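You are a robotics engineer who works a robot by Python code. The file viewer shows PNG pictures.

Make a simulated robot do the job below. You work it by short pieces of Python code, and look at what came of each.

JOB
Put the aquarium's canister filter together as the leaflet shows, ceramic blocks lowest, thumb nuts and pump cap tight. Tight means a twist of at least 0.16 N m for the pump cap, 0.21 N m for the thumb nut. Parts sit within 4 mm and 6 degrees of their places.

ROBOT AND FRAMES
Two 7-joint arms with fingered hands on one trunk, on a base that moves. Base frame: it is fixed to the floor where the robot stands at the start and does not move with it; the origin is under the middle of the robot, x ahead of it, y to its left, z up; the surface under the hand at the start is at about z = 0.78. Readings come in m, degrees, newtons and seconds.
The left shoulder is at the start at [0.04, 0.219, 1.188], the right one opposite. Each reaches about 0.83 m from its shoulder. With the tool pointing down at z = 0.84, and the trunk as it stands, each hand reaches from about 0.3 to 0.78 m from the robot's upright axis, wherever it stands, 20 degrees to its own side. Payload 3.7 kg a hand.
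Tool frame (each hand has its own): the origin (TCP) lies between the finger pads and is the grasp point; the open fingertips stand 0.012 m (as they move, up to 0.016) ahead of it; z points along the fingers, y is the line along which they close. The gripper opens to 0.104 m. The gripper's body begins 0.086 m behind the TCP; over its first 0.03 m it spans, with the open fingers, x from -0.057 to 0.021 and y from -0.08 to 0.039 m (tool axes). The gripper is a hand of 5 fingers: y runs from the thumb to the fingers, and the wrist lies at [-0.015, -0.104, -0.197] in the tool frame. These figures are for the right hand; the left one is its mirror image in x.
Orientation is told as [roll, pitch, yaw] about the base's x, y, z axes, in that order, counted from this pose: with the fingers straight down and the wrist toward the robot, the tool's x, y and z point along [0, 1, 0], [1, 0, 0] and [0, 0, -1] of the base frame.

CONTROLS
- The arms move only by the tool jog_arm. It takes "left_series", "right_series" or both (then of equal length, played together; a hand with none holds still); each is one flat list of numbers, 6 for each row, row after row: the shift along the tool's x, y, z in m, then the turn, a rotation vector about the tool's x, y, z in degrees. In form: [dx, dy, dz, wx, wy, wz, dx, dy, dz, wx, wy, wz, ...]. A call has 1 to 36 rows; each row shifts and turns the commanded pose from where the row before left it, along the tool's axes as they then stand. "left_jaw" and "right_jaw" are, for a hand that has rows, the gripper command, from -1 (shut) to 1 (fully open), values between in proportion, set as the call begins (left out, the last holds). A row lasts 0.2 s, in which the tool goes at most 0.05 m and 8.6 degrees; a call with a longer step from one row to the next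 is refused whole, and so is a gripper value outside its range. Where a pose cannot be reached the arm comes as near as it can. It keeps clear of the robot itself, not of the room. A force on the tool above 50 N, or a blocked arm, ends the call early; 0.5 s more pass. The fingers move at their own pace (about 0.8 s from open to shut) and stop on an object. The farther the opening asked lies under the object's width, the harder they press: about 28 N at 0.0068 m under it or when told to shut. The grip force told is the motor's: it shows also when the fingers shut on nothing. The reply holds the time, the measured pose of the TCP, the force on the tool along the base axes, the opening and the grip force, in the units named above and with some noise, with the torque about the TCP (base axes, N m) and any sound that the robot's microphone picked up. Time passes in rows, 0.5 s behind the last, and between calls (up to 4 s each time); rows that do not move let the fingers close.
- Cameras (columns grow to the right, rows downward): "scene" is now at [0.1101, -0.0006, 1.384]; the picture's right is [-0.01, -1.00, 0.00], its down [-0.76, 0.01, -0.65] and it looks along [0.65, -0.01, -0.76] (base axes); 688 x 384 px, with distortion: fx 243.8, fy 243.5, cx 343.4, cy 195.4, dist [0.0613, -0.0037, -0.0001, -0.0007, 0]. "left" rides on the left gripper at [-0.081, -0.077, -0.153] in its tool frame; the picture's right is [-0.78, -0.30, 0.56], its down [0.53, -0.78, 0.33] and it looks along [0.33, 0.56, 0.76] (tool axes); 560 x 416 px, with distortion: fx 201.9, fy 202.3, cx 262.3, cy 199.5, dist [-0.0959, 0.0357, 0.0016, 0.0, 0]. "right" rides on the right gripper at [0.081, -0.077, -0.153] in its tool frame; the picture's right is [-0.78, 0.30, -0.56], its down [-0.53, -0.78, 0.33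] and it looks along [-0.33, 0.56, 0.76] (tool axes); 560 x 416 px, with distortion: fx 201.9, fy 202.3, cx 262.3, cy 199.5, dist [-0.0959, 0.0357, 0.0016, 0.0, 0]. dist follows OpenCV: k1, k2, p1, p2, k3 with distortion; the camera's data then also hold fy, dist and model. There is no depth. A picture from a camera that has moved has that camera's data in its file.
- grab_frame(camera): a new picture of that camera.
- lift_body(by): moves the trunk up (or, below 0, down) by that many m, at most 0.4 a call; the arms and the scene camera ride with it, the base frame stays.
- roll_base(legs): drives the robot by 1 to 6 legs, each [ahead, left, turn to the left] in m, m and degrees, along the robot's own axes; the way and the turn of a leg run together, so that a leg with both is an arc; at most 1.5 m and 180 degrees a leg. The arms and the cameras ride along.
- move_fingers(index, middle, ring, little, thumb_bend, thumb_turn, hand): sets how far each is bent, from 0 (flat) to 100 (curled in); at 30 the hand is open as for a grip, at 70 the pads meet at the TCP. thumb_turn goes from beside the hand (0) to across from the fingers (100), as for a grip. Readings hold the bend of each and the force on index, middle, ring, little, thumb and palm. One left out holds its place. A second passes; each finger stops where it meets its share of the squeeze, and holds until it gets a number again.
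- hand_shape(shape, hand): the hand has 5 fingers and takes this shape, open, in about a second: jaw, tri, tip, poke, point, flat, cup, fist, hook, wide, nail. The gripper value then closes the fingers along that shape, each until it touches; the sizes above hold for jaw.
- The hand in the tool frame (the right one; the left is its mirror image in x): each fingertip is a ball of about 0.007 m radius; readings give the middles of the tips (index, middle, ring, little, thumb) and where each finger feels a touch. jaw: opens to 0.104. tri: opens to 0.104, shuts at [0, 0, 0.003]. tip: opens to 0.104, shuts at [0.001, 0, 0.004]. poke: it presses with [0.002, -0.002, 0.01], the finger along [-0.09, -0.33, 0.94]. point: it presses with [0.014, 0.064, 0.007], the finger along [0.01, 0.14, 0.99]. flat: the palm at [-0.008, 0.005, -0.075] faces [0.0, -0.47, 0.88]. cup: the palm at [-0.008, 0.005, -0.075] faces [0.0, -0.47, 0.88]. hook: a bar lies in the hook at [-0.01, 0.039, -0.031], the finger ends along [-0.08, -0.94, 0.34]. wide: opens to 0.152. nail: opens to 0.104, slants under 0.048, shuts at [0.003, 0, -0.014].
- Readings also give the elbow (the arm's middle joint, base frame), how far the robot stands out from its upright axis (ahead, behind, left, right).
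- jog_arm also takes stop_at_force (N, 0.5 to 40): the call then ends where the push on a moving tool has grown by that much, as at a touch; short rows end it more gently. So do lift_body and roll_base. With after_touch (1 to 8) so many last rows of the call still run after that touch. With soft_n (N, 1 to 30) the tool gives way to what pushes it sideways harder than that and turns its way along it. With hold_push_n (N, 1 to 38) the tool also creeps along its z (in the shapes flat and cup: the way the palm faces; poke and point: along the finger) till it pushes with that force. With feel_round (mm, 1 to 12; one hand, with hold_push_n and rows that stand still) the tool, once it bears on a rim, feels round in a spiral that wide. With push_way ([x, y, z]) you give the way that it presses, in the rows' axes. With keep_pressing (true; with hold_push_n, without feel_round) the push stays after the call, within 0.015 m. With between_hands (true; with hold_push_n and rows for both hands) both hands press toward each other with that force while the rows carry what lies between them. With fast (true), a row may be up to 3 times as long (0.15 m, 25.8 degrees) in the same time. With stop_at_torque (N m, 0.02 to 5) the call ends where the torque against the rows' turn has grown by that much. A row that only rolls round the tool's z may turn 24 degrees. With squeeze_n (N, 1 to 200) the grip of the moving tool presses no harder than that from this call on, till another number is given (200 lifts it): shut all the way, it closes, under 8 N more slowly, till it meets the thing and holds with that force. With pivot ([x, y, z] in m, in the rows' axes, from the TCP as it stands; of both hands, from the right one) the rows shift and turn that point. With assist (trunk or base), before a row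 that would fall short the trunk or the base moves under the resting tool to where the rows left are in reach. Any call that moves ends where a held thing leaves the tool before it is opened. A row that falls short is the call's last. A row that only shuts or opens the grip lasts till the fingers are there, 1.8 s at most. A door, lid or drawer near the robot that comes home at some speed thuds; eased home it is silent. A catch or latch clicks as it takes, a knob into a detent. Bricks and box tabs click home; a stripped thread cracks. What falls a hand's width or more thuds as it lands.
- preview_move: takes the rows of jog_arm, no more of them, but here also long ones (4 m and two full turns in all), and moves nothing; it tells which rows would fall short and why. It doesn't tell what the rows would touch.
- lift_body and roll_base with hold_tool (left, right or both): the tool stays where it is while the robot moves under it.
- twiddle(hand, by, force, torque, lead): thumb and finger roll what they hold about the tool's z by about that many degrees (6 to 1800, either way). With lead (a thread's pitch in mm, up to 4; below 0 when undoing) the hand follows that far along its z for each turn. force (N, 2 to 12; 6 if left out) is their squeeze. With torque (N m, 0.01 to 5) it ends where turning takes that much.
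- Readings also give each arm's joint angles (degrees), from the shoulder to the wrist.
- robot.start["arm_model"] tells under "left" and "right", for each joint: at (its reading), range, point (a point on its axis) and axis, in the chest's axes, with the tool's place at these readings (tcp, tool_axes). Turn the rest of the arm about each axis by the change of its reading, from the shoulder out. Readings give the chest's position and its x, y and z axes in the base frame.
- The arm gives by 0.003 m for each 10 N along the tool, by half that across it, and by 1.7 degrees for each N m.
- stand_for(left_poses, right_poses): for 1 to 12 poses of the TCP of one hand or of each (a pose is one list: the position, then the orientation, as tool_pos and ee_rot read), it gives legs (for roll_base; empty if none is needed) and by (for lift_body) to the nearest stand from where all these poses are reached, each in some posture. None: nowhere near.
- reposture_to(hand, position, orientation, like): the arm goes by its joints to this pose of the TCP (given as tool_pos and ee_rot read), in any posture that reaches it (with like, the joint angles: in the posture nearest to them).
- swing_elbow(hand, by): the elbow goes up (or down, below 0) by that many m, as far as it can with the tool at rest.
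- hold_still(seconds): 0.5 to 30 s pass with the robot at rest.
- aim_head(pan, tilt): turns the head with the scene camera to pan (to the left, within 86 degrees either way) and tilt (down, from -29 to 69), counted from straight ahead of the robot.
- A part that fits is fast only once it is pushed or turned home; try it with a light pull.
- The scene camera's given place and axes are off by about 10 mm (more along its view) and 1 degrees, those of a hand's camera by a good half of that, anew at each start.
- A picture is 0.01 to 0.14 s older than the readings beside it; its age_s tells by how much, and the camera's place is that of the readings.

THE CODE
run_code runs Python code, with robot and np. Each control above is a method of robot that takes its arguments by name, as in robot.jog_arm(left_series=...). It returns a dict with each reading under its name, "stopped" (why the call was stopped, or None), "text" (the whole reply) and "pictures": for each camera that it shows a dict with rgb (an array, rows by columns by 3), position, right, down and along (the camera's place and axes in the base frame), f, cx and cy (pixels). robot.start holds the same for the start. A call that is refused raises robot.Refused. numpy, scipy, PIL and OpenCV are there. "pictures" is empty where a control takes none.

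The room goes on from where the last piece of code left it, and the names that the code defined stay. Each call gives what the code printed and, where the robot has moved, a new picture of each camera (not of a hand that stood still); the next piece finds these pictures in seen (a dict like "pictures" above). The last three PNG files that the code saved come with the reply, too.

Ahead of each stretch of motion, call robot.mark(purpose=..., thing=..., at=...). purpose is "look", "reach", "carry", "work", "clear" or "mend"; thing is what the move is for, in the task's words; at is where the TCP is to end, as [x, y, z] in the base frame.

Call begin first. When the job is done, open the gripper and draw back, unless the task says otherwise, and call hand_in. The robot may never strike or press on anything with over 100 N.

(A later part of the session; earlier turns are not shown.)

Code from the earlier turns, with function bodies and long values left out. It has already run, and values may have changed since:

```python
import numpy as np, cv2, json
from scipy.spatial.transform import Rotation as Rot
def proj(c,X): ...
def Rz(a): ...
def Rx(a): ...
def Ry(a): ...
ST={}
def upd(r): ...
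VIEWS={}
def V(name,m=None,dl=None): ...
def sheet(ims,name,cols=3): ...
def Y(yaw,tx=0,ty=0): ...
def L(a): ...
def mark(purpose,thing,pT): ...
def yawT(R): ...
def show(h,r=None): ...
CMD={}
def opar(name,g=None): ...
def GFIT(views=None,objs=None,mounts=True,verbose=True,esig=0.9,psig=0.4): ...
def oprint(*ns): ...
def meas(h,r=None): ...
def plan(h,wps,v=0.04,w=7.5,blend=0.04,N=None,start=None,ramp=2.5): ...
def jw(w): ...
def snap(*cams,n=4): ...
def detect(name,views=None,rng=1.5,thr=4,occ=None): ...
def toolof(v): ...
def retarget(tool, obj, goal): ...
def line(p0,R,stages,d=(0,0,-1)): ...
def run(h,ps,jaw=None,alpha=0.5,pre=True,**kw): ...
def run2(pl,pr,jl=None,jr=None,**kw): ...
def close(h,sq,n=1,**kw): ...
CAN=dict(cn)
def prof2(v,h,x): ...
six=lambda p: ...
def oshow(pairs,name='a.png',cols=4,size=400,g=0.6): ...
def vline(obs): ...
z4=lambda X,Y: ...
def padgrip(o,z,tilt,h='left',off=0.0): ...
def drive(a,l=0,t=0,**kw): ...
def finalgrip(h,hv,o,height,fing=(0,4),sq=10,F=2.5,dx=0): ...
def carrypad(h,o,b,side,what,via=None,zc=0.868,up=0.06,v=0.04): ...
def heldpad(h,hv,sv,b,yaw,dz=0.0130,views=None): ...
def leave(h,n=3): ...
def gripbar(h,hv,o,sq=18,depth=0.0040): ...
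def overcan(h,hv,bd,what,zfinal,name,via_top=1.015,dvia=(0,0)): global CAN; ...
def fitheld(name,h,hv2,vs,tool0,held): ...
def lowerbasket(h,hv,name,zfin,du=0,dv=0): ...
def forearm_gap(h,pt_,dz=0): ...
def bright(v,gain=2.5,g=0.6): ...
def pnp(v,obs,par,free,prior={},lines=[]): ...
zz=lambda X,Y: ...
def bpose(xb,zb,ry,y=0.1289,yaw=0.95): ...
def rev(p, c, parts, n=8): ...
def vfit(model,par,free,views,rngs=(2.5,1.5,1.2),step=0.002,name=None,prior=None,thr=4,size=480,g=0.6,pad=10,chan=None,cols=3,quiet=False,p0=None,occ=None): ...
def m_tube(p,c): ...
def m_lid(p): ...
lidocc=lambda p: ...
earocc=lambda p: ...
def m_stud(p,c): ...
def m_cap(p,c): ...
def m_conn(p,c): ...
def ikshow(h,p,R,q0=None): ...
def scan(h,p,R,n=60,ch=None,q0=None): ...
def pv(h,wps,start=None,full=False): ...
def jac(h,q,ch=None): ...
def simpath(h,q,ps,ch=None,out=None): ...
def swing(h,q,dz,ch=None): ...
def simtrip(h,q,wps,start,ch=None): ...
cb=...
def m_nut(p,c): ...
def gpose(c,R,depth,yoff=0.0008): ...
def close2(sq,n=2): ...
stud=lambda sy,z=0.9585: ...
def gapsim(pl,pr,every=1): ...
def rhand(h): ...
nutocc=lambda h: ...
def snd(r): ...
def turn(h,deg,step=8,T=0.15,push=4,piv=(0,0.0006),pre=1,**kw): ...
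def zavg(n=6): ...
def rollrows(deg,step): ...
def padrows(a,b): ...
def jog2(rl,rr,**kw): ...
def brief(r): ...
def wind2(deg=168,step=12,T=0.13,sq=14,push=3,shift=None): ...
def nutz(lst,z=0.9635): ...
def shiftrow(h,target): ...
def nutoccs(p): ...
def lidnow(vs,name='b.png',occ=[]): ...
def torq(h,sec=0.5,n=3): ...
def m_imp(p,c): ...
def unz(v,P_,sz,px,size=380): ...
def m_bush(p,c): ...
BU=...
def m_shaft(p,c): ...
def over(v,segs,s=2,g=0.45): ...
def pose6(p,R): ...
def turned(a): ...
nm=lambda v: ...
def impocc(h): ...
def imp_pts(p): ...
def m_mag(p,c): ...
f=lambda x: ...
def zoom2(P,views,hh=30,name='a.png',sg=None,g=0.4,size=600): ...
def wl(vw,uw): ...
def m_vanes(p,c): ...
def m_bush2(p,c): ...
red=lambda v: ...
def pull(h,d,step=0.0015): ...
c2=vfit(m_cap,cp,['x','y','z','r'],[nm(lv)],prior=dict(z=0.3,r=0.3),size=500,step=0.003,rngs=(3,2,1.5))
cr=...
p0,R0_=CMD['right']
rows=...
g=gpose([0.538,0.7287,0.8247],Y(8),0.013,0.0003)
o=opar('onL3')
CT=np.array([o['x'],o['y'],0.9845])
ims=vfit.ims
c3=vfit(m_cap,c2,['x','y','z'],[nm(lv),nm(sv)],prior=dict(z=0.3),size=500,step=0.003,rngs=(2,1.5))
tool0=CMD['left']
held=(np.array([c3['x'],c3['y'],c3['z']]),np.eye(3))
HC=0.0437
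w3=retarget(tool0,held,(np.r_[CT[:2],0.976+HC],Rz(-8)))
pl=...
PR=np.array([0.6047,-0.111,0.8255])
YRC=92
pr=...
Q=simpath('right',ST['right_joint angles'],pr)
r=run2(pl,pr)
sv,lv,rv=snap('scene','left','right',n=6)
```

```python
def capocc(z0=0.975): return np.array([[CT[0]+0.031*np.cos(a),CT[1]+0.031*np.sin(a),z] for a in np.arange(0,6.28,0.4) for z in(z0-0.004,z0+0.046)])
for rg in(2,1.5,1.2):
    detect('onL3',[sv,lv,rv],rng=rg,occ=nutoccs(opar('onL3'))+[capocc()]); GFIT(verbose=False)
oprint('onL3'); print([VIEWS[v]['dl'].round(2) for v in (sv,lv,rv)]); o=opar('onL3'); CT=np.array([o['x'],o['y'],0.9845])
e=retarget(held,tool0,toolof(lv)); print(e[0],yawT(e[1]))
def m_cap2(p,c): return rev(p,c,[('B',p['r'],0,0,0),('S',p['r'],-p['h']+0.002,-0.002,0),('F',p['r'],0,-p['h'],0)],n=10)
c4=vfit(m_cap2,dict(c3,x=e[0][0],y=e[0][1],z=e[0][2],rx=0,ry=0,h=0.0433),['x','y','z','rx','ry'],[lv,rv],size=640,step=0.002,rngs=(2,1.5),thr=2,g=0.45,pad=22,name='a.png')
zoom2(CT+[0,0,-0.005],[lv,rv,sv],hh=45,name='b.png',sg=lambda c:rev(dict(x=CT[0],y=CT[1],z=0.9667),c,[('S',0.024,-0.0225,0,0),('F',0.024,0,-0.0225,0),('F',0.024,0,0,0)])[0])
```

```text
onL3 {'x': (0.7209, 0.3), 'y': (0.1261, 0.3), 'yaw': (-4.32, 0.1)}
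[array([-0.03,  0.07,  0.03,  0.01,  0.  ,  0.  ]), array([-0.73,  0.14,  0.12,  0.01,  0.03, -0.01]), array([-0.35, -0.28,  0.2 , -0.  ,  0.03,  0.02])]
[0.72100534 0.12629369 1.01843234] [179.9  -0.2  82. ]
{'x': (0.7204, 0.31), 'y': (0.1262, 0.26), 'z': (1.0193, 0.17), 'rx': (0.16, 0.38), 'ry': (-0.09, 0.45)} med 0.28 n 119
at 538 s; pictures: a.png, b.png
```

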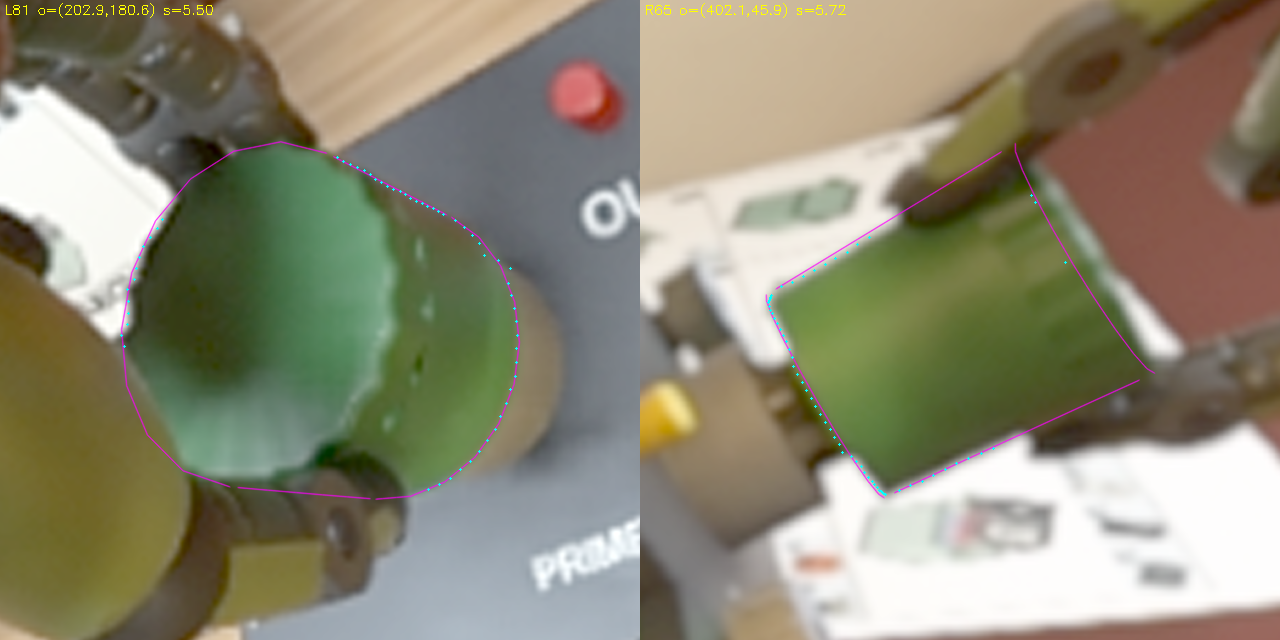

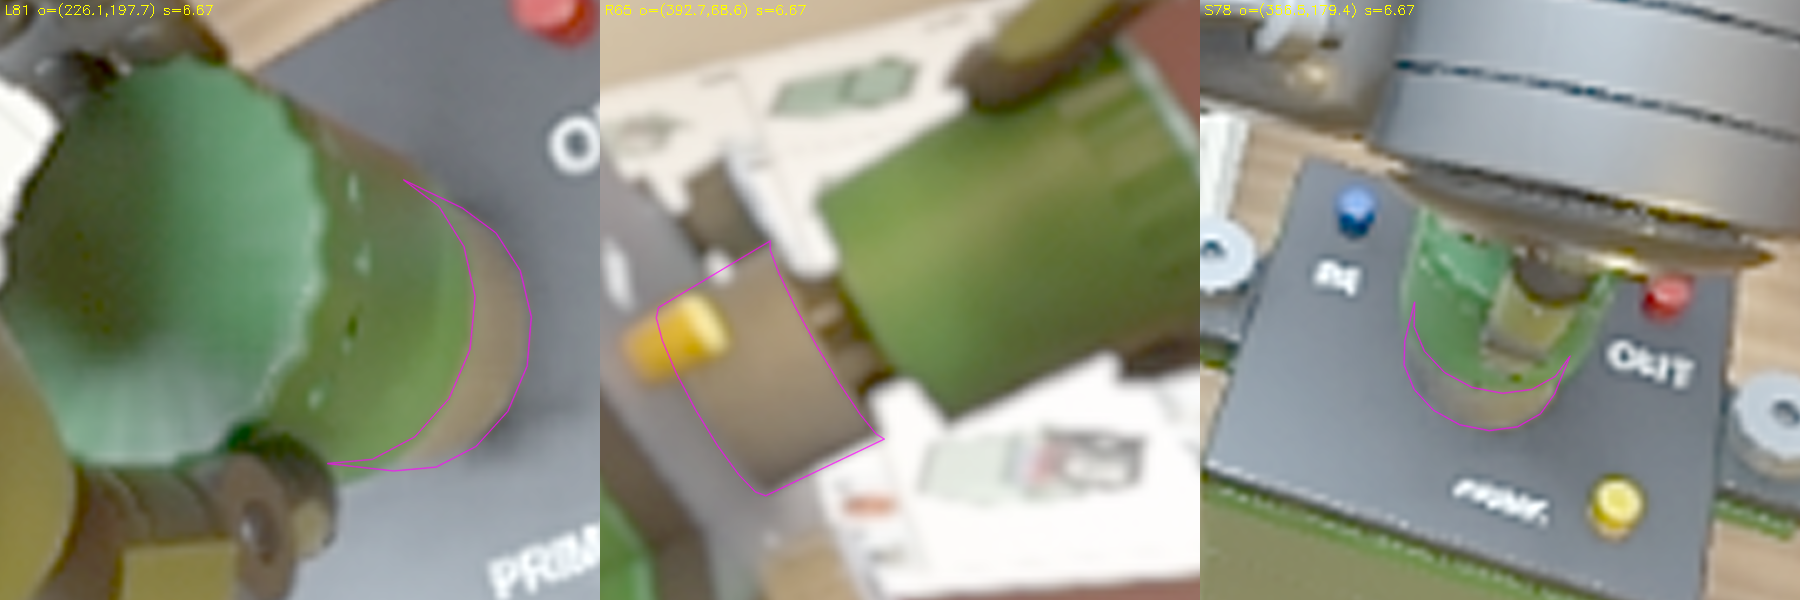

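```python
CMD['left']=toolof(lv); p0,R0_=CMD['left']; zc=c4['z']-p0[2]
pt=p0+[0.0003,-0.0001,-0.003]
ps=plan('left',[(pt,Y(0.2))],N=1,ramp=0)+line(pt,Y(0.2),[(0.030,0.0015)])
r=run('left',ps,stop_at_force=2.5); snd(r); print('cap top',CMD['left'][0][2]+zc,'bottom',CMD['left'][0][2]+zc-0.0433)
sv,lv,rv=snap('scene','left','right',n=6)
c5=vfit(m_cap2,dict(c4,z=CMD['left'][0][2]+zc),['x','y','z','rx','ry'],[lv,rv],size=640,step=0.002,rngs=(2,1.5),thr=2,g=0.45,pad=22,name='a.png')
```

```text
left t 540.7 p [0.7205 0.1252 0.996 ] rpy [-0.3  0.2  0. ] F [1.2 0.2 0.9] M [ 0.02  0.02 -0.04] w 0.0477 g 16.0 ff [9.0, 8.5, 0.1, 0.1, 16.1, 0.0] bend [51.0, 51.0, 100.0, 100.0, 54.0, 100.0]
   q [88.2, -0.6, -88.1, 107.6, 51.8, -93.6, 91.3] elbow [0.611 0.435 1.183] chest [0.3168 0.1531 1.1929] stopped: stopped in row 10 (left hand): the force on the tool changed by as much as was asked; the commanded pose now lies on the row's line, as far along as the tool got
    left_touch : [[-0.0076, 0.0275, 0.0032], [0.007, 0.0279, 0.0029], None, None, [-0.0007, -0.0282, 0.0021]]
    left joints allow a turn about the tool's z of : [180.0, -70.0]
    stopped in row 10 (left hand) : the force on the tool changed by as much as was asked; the commanded pose now lies on the row's line, as far along as the tool got
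   err mm [-0.   0.3 19.2] deg [-0.23  0.09 -0.17]
cap top 1.0054970781246122 bottom 0.9621970781246122
views ['S79', 'L82', 'R66']
{'x': (0.7204, 0.22), 'y': (0.1263, 0.17), 'z': (1.0062, 0.09), 'rx': (1.35, 0.24), 'ry': (-0.37, 0.31)} med 0.26 n 131
at 541 s; pictures: scene, left, a.png
```

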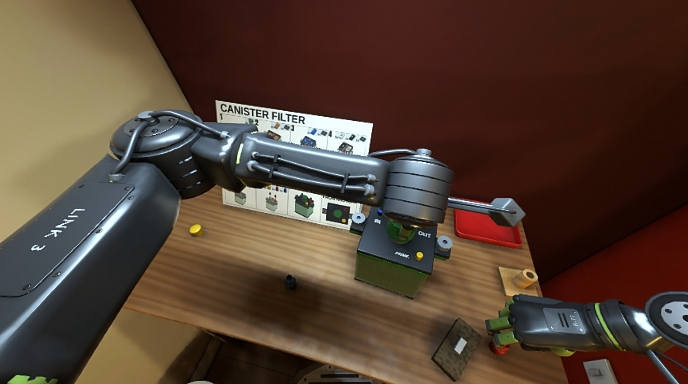

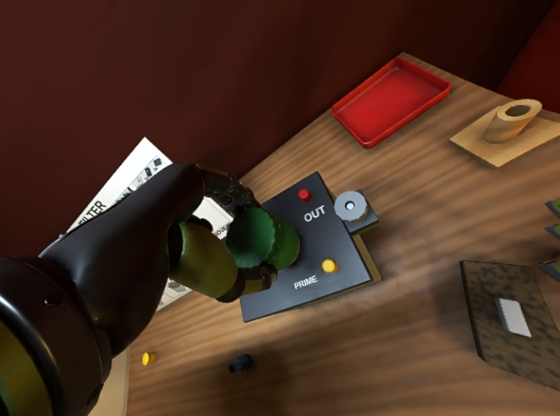

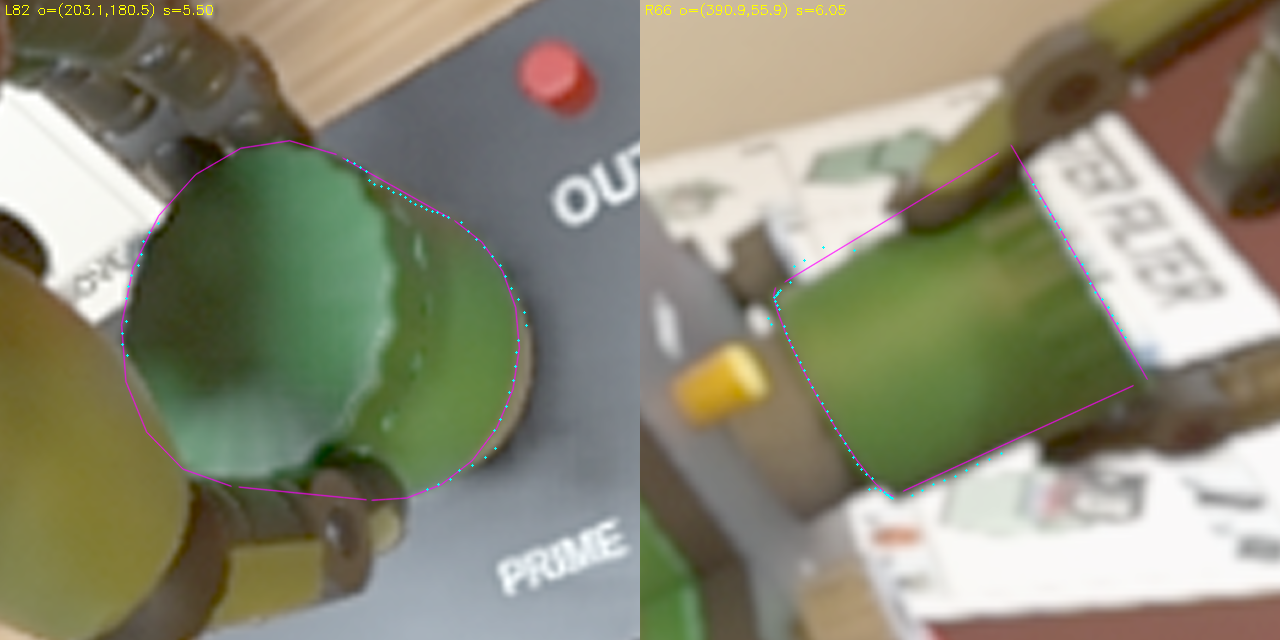

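```python
import inspect
show('left'); show('right'); print(c5); print(CAN, CT); print(cr,cb)
print(robot.start['arm_model']['left'])
```

```text
left t 540.7 p [0.7205 0.1252 0.996 ] rpy [-0.3  0.2  0. ] F [1.2 0.2 0.9] M [ 0.02  0.02 -0.04] w 0.0477 g 16.0 ff [9.0, 8.5, 0.1, 0.1, 16.1, 0.0] bend [51.0, 51.0, 100.0, 100.0, 54.0, 100.0]
   q [88.2, -0.6, -88.1, 107.6, 51.8, -93.6, 91.3] elbow [0.611 0.435 1.183] chest [0.3168 0.1531 1.1929] stopped: stopped in row 10 (left hand): the force on the tool changed by as much as was asked; the commanded pose now lies on the row's line, as far along as the tool got
right t 540.7 p [ 0.6041 -0.1111  0.8457] rpy [ 0.  -0.1 92.2] F [-0.7 -0.1 -0.3] M [ 0.04 -0.03  0.  ] w 0.0312 g 0.1 ff [0.0, 0.0, 0.0, 0.1, 0.0, 0.0] bend [58.0, 58.0, 95.0, 96.0, 58.0, 100.0]
   q [57.0, 104.5, -97.8, 127.4, 117.7, -37.5, -83.1] elbow [ 0.442 -0.361  1.223] chest [0.3168 0.1531 1.1929] stopped: stopped in row 10 (left hand): the force on the tool changed by as much as was asked; the commanded pose now lies on the row's line, as far along as the tool got
{'x': 0.7204062852633019, 'y': 0.12625712390974456, 'z': 1.0062042786764214, 'r': 0.028006211809478307, 'h': 0.0433, 'rx': 1.3525387386771988, 'ry': -0.3665919609569683}
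{'x': 0.7209489038846574, 'y': 0.1263437219926103, 'z': 0.9324044390215346, 'yaw': -4.214305642442143, 'L': 0.12308323304358716, 'W': 0.14317816854537282, 'll': 0.03549408083223272, 'ly': 0.10206330017279436, 'lz': 0.0} [0.72091435 0.12609041 0.9845    ]
{'x': 0.6047375421116369, 'y': -0.1109782946025129, 'z': 0.8253910973510435, 'ri': 0.004277201178541138, 'r1': 0.007362441066902616, 'r': 0.01219204721264793, 'h': 0.044552675520363315, 'h1': 0.024} {'x': 0.6152464192731251, 'y': 0.35024761997681175, 'z': 0.8261988870165017, 'ri': 0.004277201178541138, 'r1': 0.007362441066902616, 'r': 0.01219204721264793, 'h': 0.044552675520363315, 'h1': 0.024}
{'at': [70.11, 62.78, -43.14, 129.9, 68.24, -99.25, 55.2], 'range': [[-66.0, 170.0], [-23.0, 147.0], [-147.0, 147.0], [2.0, 144.0], [-164.0, 164.0], [-115.0, 115.0], [-172.0, 172.0]], 'point': [[0.0378, 0.1503, 0.0007], [0.0378, 0.2188, 0.0007], [0.0787, 0.3034, -0.014], [0.1907, 0.4946, -0.0387], [0.2408, 0.4283, 0.0089], [0.311, 0.2669, 0.1021], [0.3442, 0.267, 0.0582]], 'axis': [[0.0, -1.0, -0.0003], [0.3385, -0.0003, 0.941], [-0.4304, -0.8893, 0.1546], [0.379, -0.3335, -0.8632], [-0.3524, 0.8105, -0.4678], [-0.6542, -0.5708, -0.4962], [-0.6039, -0.0008, 0.7971]], 'slides': [False, False, False, False, False, False, False], 'tcp': [0.416, 0.2521, -0.0949], 'tool_axes': [[-0.0005, 1.0, 0.0006], [1.0, 0.0005, 0.0026], [0.0026, 0.0006, -1.0]]}
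at 541 s; pictures: none, as the robot has not moved
```

```python
mark('work','pump cap',[0.7205,0.1252,0.994])
r=turn('left',160,step=8,T=0.15,push=4,piv=(0.0007,0.0009),pre=2)
sv,lv,rv=snap('scene','left','right')
print(sv,lv,rv)
zoom2([CT[0],CT[1],0.985],[rv,sv],hh=45,name='a.png')
```

```text
left t 545.5 p [0.7216 0.1265 0.9934] rpy [   0.3   -0.4 -159.6] F [-0.4  1.7  2.4] M [0.03 0.01 0.03] w 0.0472 g 15.8 ff [8.8, 7.6, 0.0, 0.1, 16.2, 0.1] bend [51.0, 51.0, 100.0, 100.0, 54.0, 100.0]
   q [83.1, -15.2, -76.3, 49.3, 111.3, -108.6, -103.5] elbow [0.614 0.357 1.162] chest [0.3187 0.1513 1.1908] stopped: None
    left_touch : [[-0.0079, 0.0265, 0.0034], [0.0071, 0.0279, 0.0032], None, None, [-0.001, -0.0284, 0.0012]]
    left joints allow a turn about the tool's z of : [20.0, -230.0]
   turned 159.6 dz mm -2.8
views ['S80', 'L83', 'R67']
S80 L83 R67
at 546 s; pictures: scene, left, a.png
```

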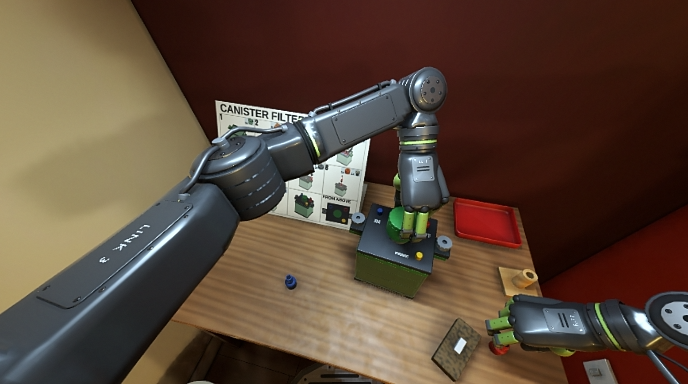

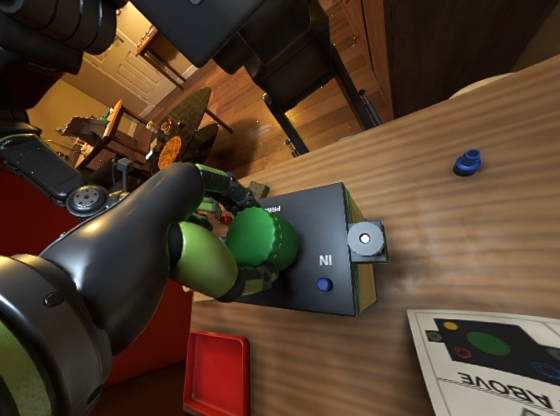

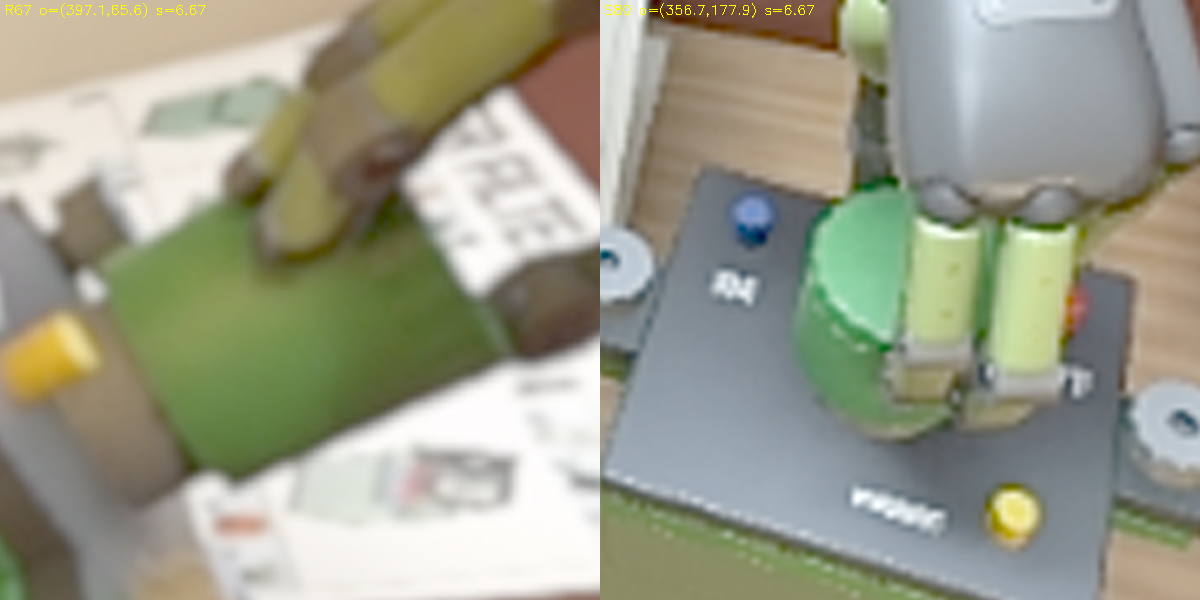

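```python
c6=vfit(m_cap2,dict(c5,z=c5['z']-0.002),['x','y','z','rx','ry'],[nm(rv),nm(lv),nm(sv)],name='a.png',chan=lambda a:(a[...,1]*2-a[...,0]-a[...,2])*1.0+100,prior={'rx':3,'ry':3})
p,R=meas('left'); print(p,yawT(R))
q0=ST['left_joint angles']
ps=[(np.array([CT[0],CT[1],p[2]]),Y(y)) for y in np.arange(-160,61,20)]
Q=simpath('left',q0,ps)
for y,q in zip(np.arange(-160,61,20),Q): print(y,np.round(q))
```

```text
{'x': (0.721, 0.13), 'y': (0.1252, 0.16), 'z': (1.0036, 0.09), 'rx': (3.46, 0.26), 'ry': (-1.65, 0.24)} med 0.34 n 289
[0.72136584 0.12630868 0.99339167] [   0.2   -0.3 -159.6]
-160 [  83.  -15.  -77.   49.  111. -109. -104.]
-140 [ 81.  -7. -75.  61. 111. -97. -84.]
-120 [ 79.   0. -75.  73. 108. -84. -63.]
-100 [ 79.   6. -76.  85. 102. -72. -40.]
-80 [ 81.  11. -80.  95.  91. -63. -14.]
-60 [ 85.  13. -85. 103.  76. -59.  18.]
-40 [ 88.  11. -88. 108.  62. -65.  48.]
-20 [ 89.   6. -89. 110.  54. -78.  72.]
0 [ 89.  -0. -90. 108.  52. -92.  92.]
20 [  89.   -7.  -89.  102.   54. -105.  108.]
40 [  87.  -13.  -88.   93.   57. -116.  123.]
60 [  85.  -19.  -85.   82.   60. -125.  137.]
at 546 s; pictures: a.png
```

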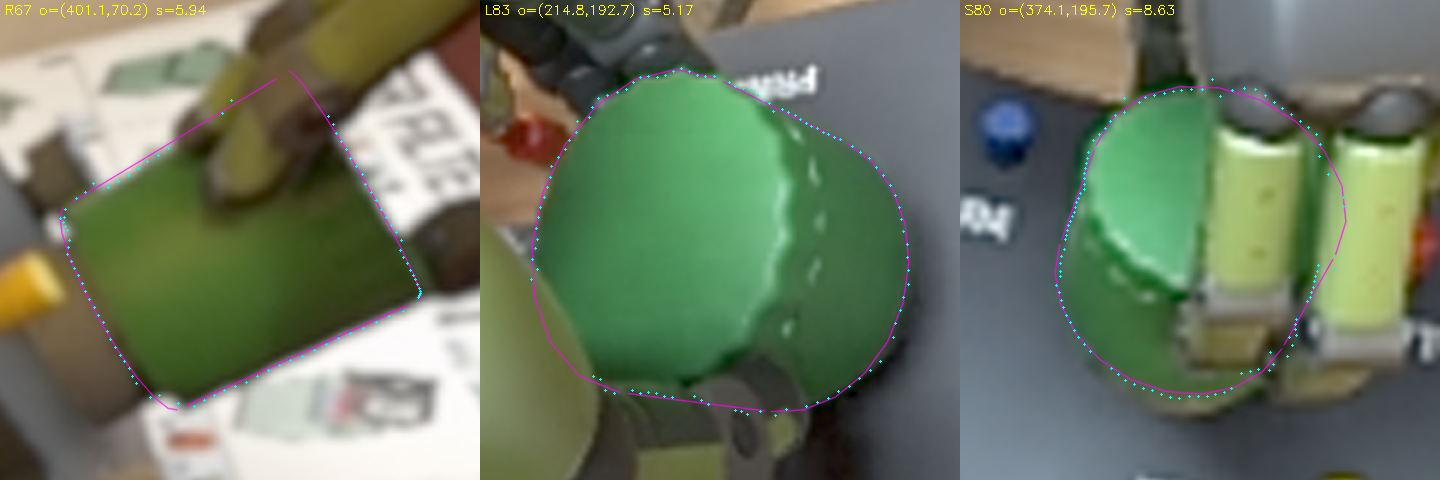

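```python
ch=lambda a:(a[...,1]*2-a[...,0]-a[...,2])*1.0+100
ims=[]
for v,z in(('R66',1.006),('R67',1.0036)):
    a=vfit(m_cap2,dict(c5,z=z),['x','y','z','rx','ry'],[nm(v)],chan=ch,prior={'rx':3,'ry':3,'x':1,'y':1},size=700); ims+=vfit.ims
sheet(ims,'a.png',2)
for v,z in(('L82',1.006),('L83',1.0036)):
    a=vfit(m_cap2,dict(c5,z=z),['x','y','z','rx','ry'],[nm(v)],chan=ch,prior={'rx':3,'ry':3,'x':1,'y':1},size=700)
    p,R=toolof(v); ax=Ry(a['ry'])@Rx(a['rx'])@[0,0,1]; print(v,'in tool',np.round(R.T@(np.array([a['x'],a['y'],a['z']])-p),4),np.round(np.degrees(R.T@ax),1))
for v in('R66','R67','L82','L83','S79','S80'):
    c=V(v); print(v,np.round(c['position'],4), np.round(c['R'],3).tolist())
```

```text
{'x': (0.722, 0.49), 'y': (0.1258, 0.72), 'z': (1.0062, 0.09), 'rx': (1.27, 0.27), 'ry': (-0.75, 0.27)} med 0.15 n 104
{'x': (0.7223, 0.51), 'y': (0.1256, 0.74), 'z': (1.0036, 0.11), 'rx': (3.9, 0.32), 'ry': (-1.48, 0.33)} med 0.17 n 92
{'x': (0.7206, 0.45), 'y': (0.1268, 0.47), 'z': (1.0053, 0.4), 'rx': (1.27, 0.78), 'ry': (-0.52, 0.75)} med 0.34 n 91
L82 in tool [ 0.      0.0001 -0.0086] [ -1.4  -0.5 -57.3]
{'x': (0.7207, 0.24), 'y': (0.1257, 0.52), 'z': (1.0027, 0.35), 'rx': (2.03, 0.94), 'ry': (-1.61, 0.51)} med 0.2 n 97
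L83 in tool [ 0.0006  0.0009 -0.0096] [  1.4   2.5 -57.2]
R66 [ 0.5226 -0.1857  0.9979] [[0.76, 0.314, 0.569], [0.563, -0.755, -0.335], [0.324, 0.576, -0.751]]
R67 [ 0.5225 -0.1861  0.9979] [[0.76, 0.314, 0.569], [0.563, -0.755, -0.335], [0.325, 0.576, -0.751]]
L82 [0.6438 0.04   1.1475] [[-0.307, -0.774, -0.554], [-0.778, 0.539, -0.322], [0.548, 0.332, -0.768]]
L83 [0.7633 0.2352 1.1432] [[0.017, 0.83, -0.558], [0.916, -0.236, -0.324], [-0.4, -0.505, -0.764]]
S79 [0.4342 0.1698 1.3902] [[0.253, -0.967, -0.001], [-0.744, -0.194, -0.639], [0.618, 0.163, -0.769]]
S80 [0.4345 0.1689 1.3903] [[0.253, -0.967, -0.002], [-0.744, -0.193, -0.639], [0.618, 0.163, -0.769]]
at 546 s; pictures: a.png
```

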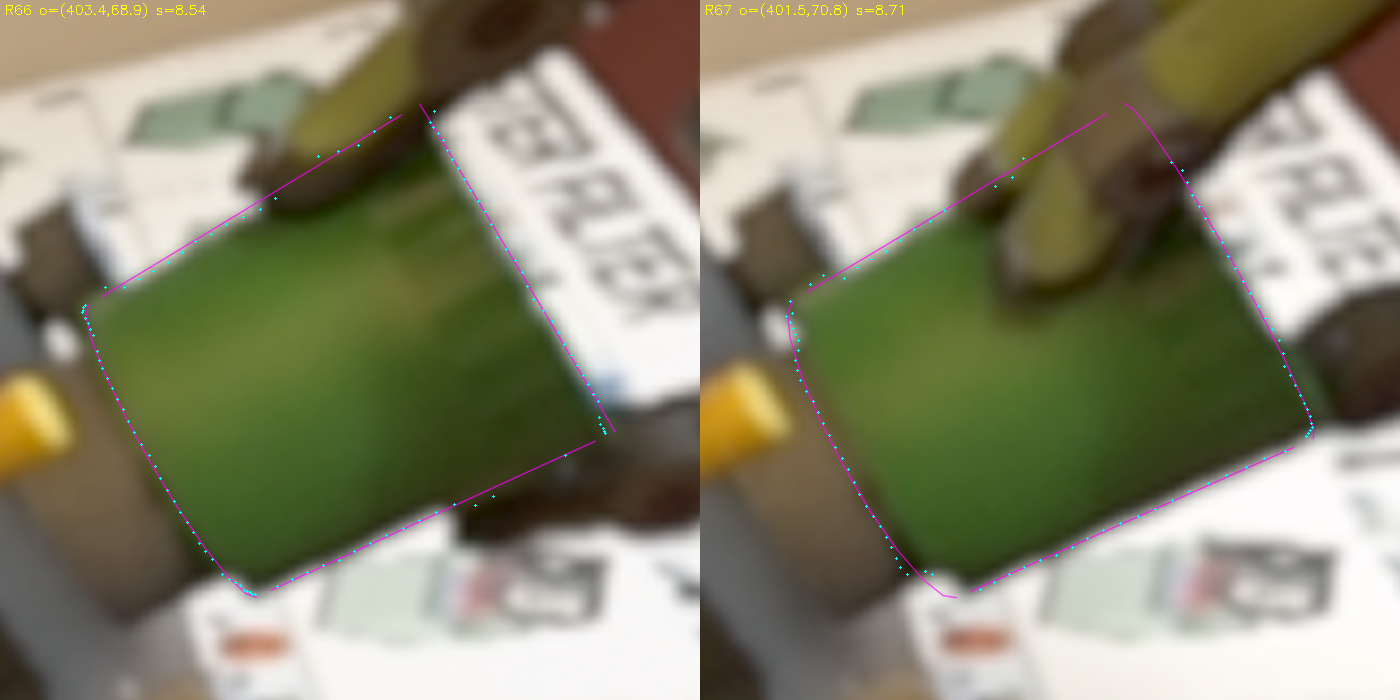

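```python
import cv2
from PIL import Image
def upright(v,P,half=0.045,size=700,g=0.6):
    c=V(v); P=np.array(P,float); d=P-c['position']; dh=d.copy(); dh[2]=0; dh/=np.linalg.norm(dh); rt=np.cross(dh,[0,0,1]); 
    a=np.linspace(-half,half,size); X,Z=np.meshgrid(a,-a); Q=P+X[...,None]*rt+Z[...,None]*np.array([0,0,1.])
    m=proj(c,Q.reshape(-1,3)).reshape(size,size,2).astype(np.float32)
    im=cv2.remap(c['rgb'].astype(np.float32),m[...,0],m[...,1],cv2.INTER_CUBIC); im=np.clip(im/255,0,1)**g*255
    im=im.astype(np.uint8).copy()
    for z in np.arange(np.ceil((P[2]-half)*100)/100,P[2]+half,0.01):
        y=int((P[2]+half-z)/(2*half)*size); cv2.line(im,(0,y),(25,y),(255,0,255),1); cv2.line(im,(size-25,y),(size,y),(255,0,255),1); cv2.putText(im,'%.2f'%z,(28,y+4),0,0.4,(255,0,255),1)
    cv2.putText(im,v,(size//2,14),0,0.5,(255,255,0),1)
    return im
Image.fromarray(np.hstack([upright(v,[CT[0],CT[1],0.975]) for v in('R66','R67')])).save('a.png')
```

```text
at 546 s; pictures: a.png
```

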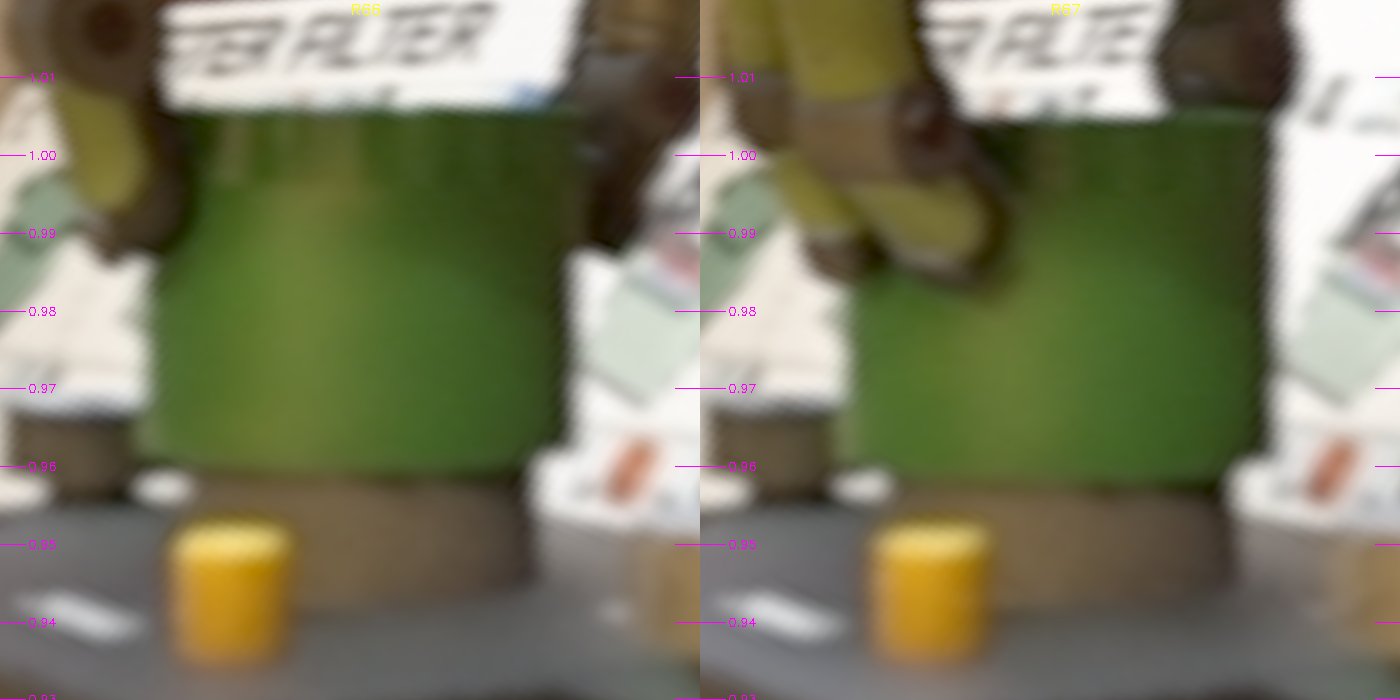

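```python
mark('work','pump cap',[0.7205,0.1252,0.993])
p,R=meas('left'); CMD['left']=(p,R)
rows=[np.zeros(6)]*2+rollrows(-160,20)
# final centre correction as a small last row
pe=np.array([CT[0],CT[1],0.9935])-Y(0)@[0.0005,0.0008,0]
Re=R@Rot.from_rotvec([0,0,np.radians(-160)]).as_matrix()
rows+=[np.r_[Re.T@(pe-p),0,0,0]]
print(robot.preview_move(left_series=L(rows))['text'].split('\n')[0])
r=upd(robot.jog_arm(left_series=L(rows),left_jaw=jw(0.064))); show('left',r); snd(r); CMD['left']=meas('left'); print(CMD['left'][0],pe)
rv=snap('right')
Image.fromarray(np.hstack([upright(v,[CT[0],CT[1],0.975]) for v in('R67',rv)])).save('a.png')
```

```text
every row is in reach
left t 549.8 p [0.7206 0.1258 0.9928] rpy [-0.2  0.  -0. ] F [-0.5  0.3 -0.7] M [ 0.02  0.05 -0.01] w 0.0639 g 0.1 ff [0.0, 0.0, 0.0, 0.0, 0.0, 0.1] bend [45.0, 45.0, 95.0, 96.0, 46.0, 99.0]
   q [90.0, -0.3, -89.8, 107.7, 53.1, -91.9, 92.6] elbow [0.612 0.435 1.19 ] chest [0.3161 0.153  1.1894] stopped: None
    left joints allow a turn about the tool's z of : [180.0, -70.0]
[0.72039576 0.12597541 0.99321608] [0.72011435 0.12559041 0.9935    ]
views ['R68']
at 550 s; pictures: scene, left, a.png
```

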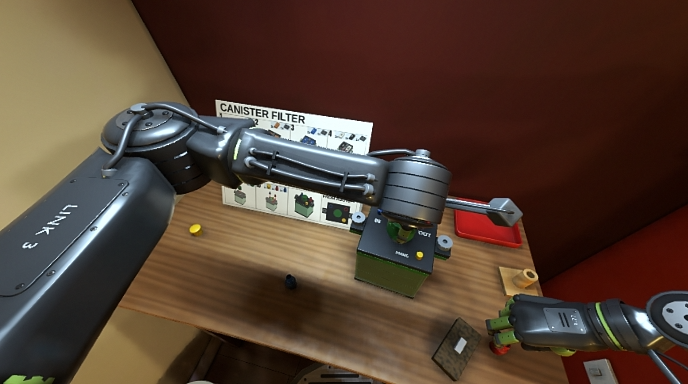

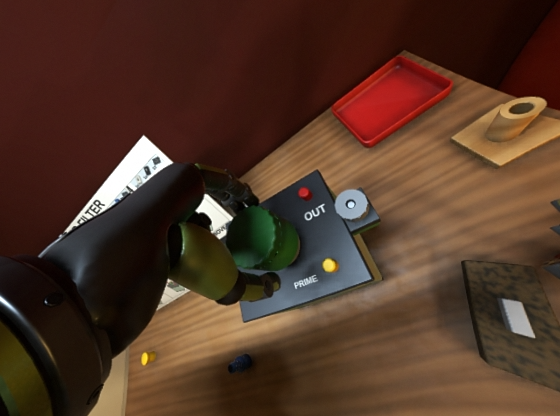

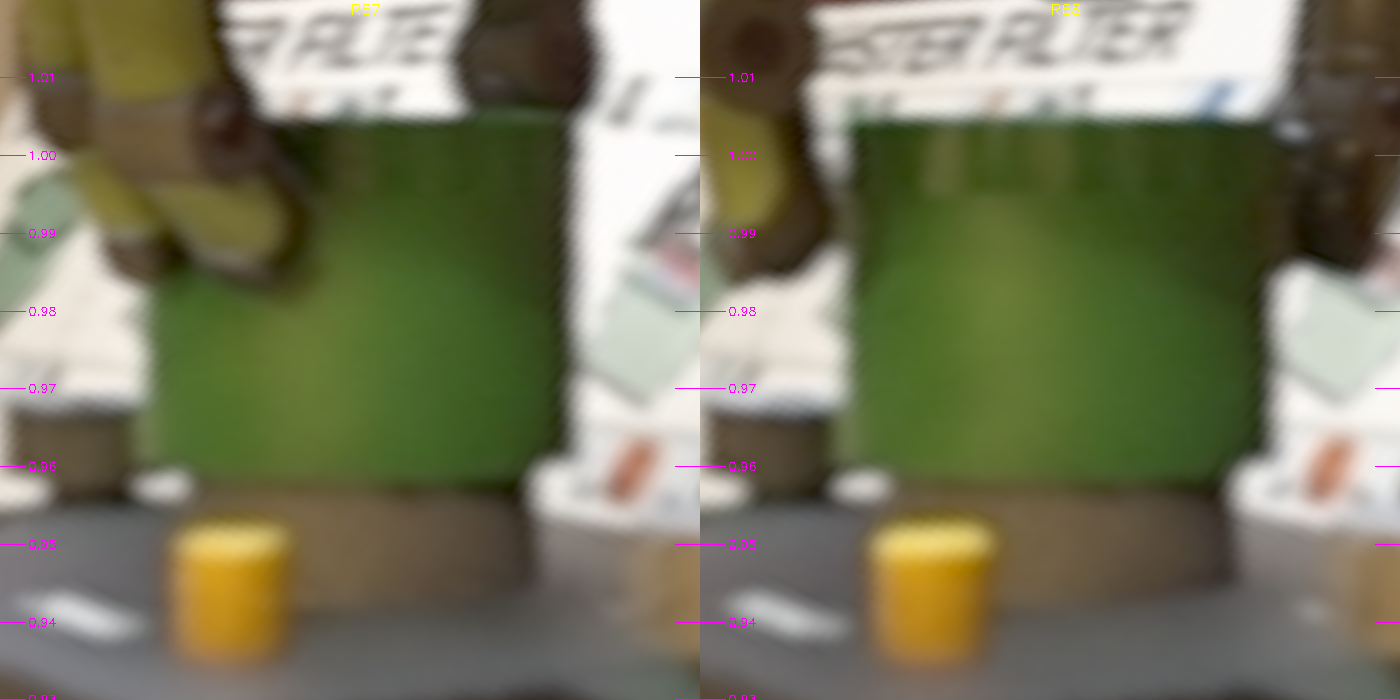

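```python
close('left',20)
r=turn('left',165,step=7,T=0.13,push=3,piv=(0.0005,0.0007),pre=1)
sv,lv,rv=snap('scene','left','right')
Image.fromarray(np.hstack([upright(v,[CT[0],CT[1],0.975]) for v in('R68',rv)])).save('a.png')
```

```text
left t 551.3 p [0.721  0.1258 0.9931] rpy [ 0.   0.  -0.1] F [ 1.  -0.3  0. ] M [-0.01  0.01  0.  ] w 0.0465 g 20.2 ff [10.0, 10.2, 0.0, 0.0, 19.2, 0.0] bend [51.0, 51.0, 99.0, 100.0, 55.0, 100.0]
   q [90.0, -0.4, -89.8, 107.6, 53.1, -91.9, 92.5] elbow [0.612 0.435 1.19 ] chest [0.3165 0.1528 1.1894] stopped: None
    left_mean force : [0.21, -0.32, -0.22]
    left_touch : [[-0.0074, 0.0279, 0.0041], [0.0084, 0.0266, 0.0041], None, None, [-0.001, -0.027, 0.0033]]
    right_mean force : [-0.06, 0.28, 0.16]
    left joints allow a turn about the tool's z of : [180.0, -70.0]
   tips [[-0.0093, 0.0318, 0.0036], [0.0089, 0.0322, 0.0038], [0.0246, -0.007, -0.0611], [0.0358, -0.0074, -0.0664], [-0.0001, -0.0321, 0.0036]]
left t 556.8 p [0.7213 0.1257 0.9902] rpy [   0.4   -0.1 -165. ] F [-0.5 -1.9  2.3] M [0.03 0.03 0.02] w 0.0455 g 19.8 ff [10.9, 10.6, 0.1, 0.1, 19.6, 0.0] bend [51.0, 52.0, 100.0, 100.0, 55.0, 99.0]
   q [83.8, -16.9, -77.6, 47.1, 111.1, -110.8, -108.9] elbow [0.618 0.346 1.162] chest [0.3181 0.153  1.1904] stopped: None
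    left_touch : [[-0.007, 0.0267, 0.0043], [0.0083, 0.027, 0.0047], None, None, [-0.0012, -0.028, 0.0019]]
    left joints allow a turn about the tool's z of : [10.0, -240.0]
   turned 164.9 dz mm -2.6
views ['S81', 'L84', 'R69']
at 557 s; pictures: scene, left, a.png
```

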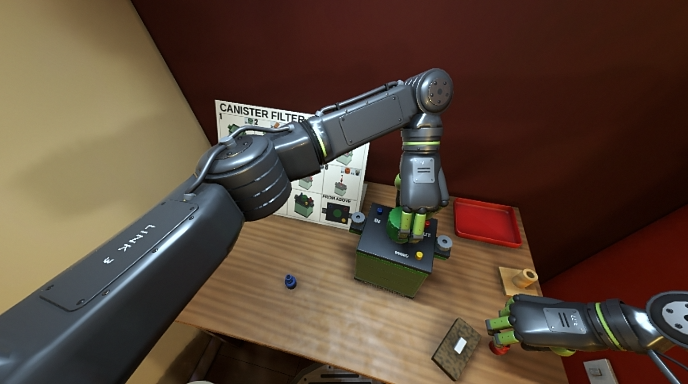

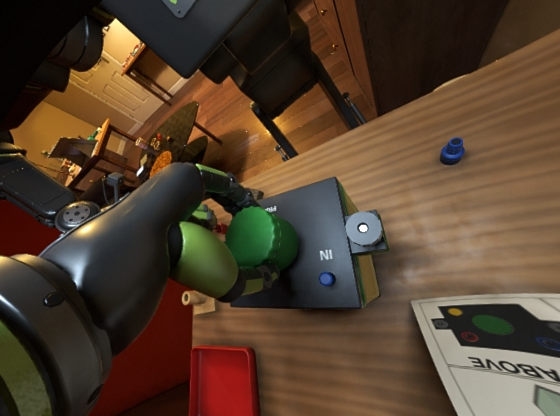

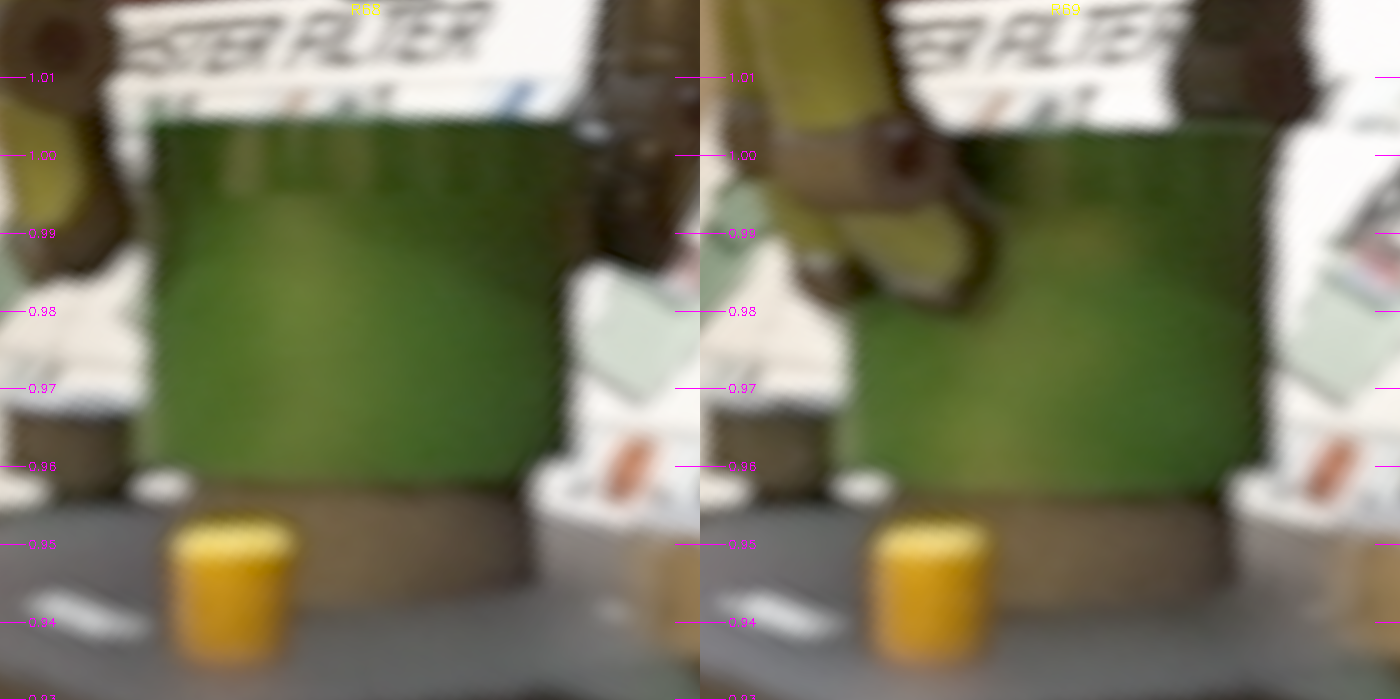

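```python
def regrip(back,z,sq=20,op=0.064):
    p,R=meas('left'); CMD['left']=(p,R)
    rows=[np.zeros(6)]*2+rollrows(-back,20)
    Re=R@Rot.from_rotvec([0,0,np.radians(-back)]).as_matrix()
    pe=np.array([CT[0],CT[1],z])-Re@[0.0005,0.0004,0]
    rows+=[np.r_[Re.T@(pe-p),0,0,0]]
    t=robot.preview_move(left_series=L(rows))['text'].split('\n')[0]; assert t.startswith('every row'),t
    r=upd(robot.jog_arm(left_series=L(rows),left_jaw=jw(op))); show('left',r); snd(r); CMD['left']=meas('left'); print(CMD['left'][0],pe)
    assert not r['stopped'] and np.linalg.norm(CMD['left'][0]-pe)<0.002
    close('left',sq)
mark('work','pump cap',[0.7205,0.1252,0.991])
regrip(165,0.9918)
r=turn('left',165,step=6,T=0.13,push=3,piv=(0.0005,0.0005),pre=1)
sv,lv,rv=snap('scene','left','right')
Image.fromarray(np.hstack([upright(v,[CT[0],CT[1],0.975]) for v in('R69',rv)])).save('a.png')
```

```text
left t 560.6 p [0.7207 0.1272 0.9917] rpy [-0.1 -0.2 -0.2] F [-0.3  0.1 -0.3] M [-0.05  0.02  0.02] w 0.0654 g 0.0 ff [0.0, 0.1, 0.1, 0.0, 0.0, 0.0] bend [45.0, 45.0, 95.0, 96.0, 45.0, 99.0]
   q [93.9, -0.3, -92.9, 107.9, 55.7, -88.3, 94.7] elbow [0.608 0.436 1.21 ] chest [0.3176 0.1533 1.1883] stopped: None
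    left joints allow a turn about the tool's z of : [180.0, -70.0]
[0.72099324 0.12755506 0.99158846] [0.72051463 0.1255902  0.99180332]
Traceback (most recent call last):
  File "code188", line 12, in <module>
    regrip(165,0.9918)
    ~~~~~~^^^^^^^^^^^^
  File "code188", line 9, in regrip
    assert not r['stopped'] and np.linalg.norm(CMD['left'][0]-pe)<0.002
           ^^^^^^^^^^^^^^^^^^^^^^^^^^^^^^^^^^^^^^^^^^^^^^^^^^^^^^^^^^^^
AssertionError
at 561 s; pictures: scene, left
```

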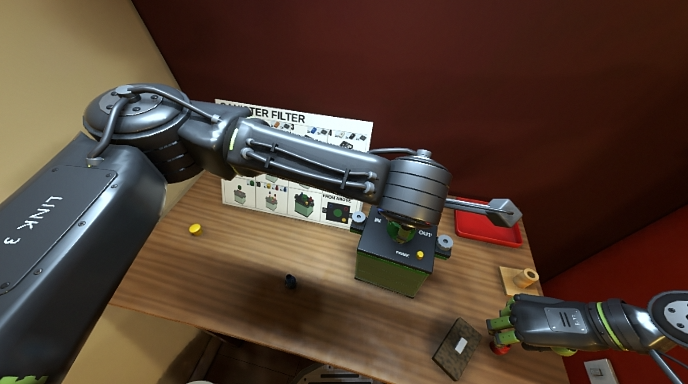

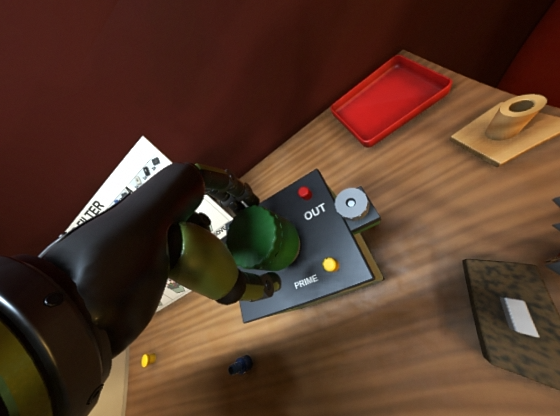

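```python
pe=np.array([0.7205,0.1257,0.9918])
print(meas('left')[0])
r=upd(robot.jog_arm(left_series=L([shiftrow('left',pe)]),left_jaw=-1.0,squeeze_n=20)); show('left',r); print(meas('left')[0])
if ST['left_grasp_force']<15: close('left',20)
r=turn('left',165,step=6,T=0.13,push=3,piv=(0.0005,0.0005),pre=1)
sv,lv,rv=snap('scene','left','right')
Image.fromarray(np.hstack([upright(v,[CT[0],CT[1],0.975]) for v in('R69',rv)])).save('a.png')
```

```text
[0.72099324 0.12755506 0.99158846]
left t 561.3 p [0.7211 0.1251 0.9916] rpy [0.  0.  0.1] F [ 1.5 -0.4  0.3] M [0.02 0.03 0.04] w 0.0536 g 0.1 ff [0.7, 1.4, 0.0, 0.0, 0.6, 0.0] bend [49.0, 49.0, 95.0, 96.0, 48.0, 100.0]
   q [93.9, -0.7, -92.9, 107.5, 55.8, -88.6, 94.9] elbow [0.61  0.438 1.208] chest [0.3177 0.1531 1.1883] stopped: None
    left_touch : [[-0.0084, 0.0269, 0.0041], [0.0075, 0.028, 0.0032], None, None, [-0.0012, -0.0272, 0.0027]]
    left joints allow a turn about the tool's z of : [180.0, -70.0]
[0.72075404 0.12568724 0.99173434]
left t 562.0 p [0.7206 0.1253 0.9913] rpy [0.  0.  0.1] F [1.  1.2 0.3] M [ 0.04 -0.07  0.  ] w 0.048 g 19.8 ff [10.2, 10.4, 0.0, 0.1, 19.0, 0.0] bend [51.0, 51.0, 98.0, 99.0, 52.0, 100.0]
   q [93.9, -0.8, -92.9, 107.6, 55.8, -88.7, 95.0] elbow [0.61  0.438 1.208] chest [0.3179 0.1533 1.1883] stopped: None
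    left_mean force : [1.47, 0.02, 0.24]
    left_touch : [[-0.0076, 0.0282, 0.0043], [0.0069, 0.0284, 0.0037], None, None, [-0.0007, -0.0272, 0.003]]
    right_mean force : [0.03, 0.33, 0.03]
    left joints allow a turn about the tool's z of : [180.0, -70.0]
   tips [[-0.0092, 0.032, 0.0037], [0.0084, 0.0326, 0.0038], [0.0247, -0.0075, -0.0589], [0.0355, -0.0083, -0.0654], [0.0001, -0.0318, 0.0031]]
left t 568.3 p [0.7212 0.1266 0.9883] rpy [   0.4   -0.4 -165.2] F [-0.1  1.1  3.1] M [ 0.03 -0.08  0.03] w 0.0458 g 20.0 ff [9.7, 9.9, 0.0, 0.0, 19.8, 0.0] bend [52.0, 52.0, 100.0, 100.0, 55.0, 100.0]
   q [84.5, -17.1, -79.0, 46.7, 112.7, -110.3, -109.4] elbow [0.611 0.347 1.164] chest [0.3178 0.153  1.1883] stopped: None
    left_touch : [[-0.0078, 0.0267, 0.0034], [0.0069, 0.0266, 0.004], None, None, [-0.0012, -0.0275, 0.0014]]
    left joints allow a turn about the tool's z of : [10.0, -240.0]
   turned 165.2 dz mm -2.0
views ['S82', 'L85', 'R70']
at 568 s; pictures: scene, left, a.png
```

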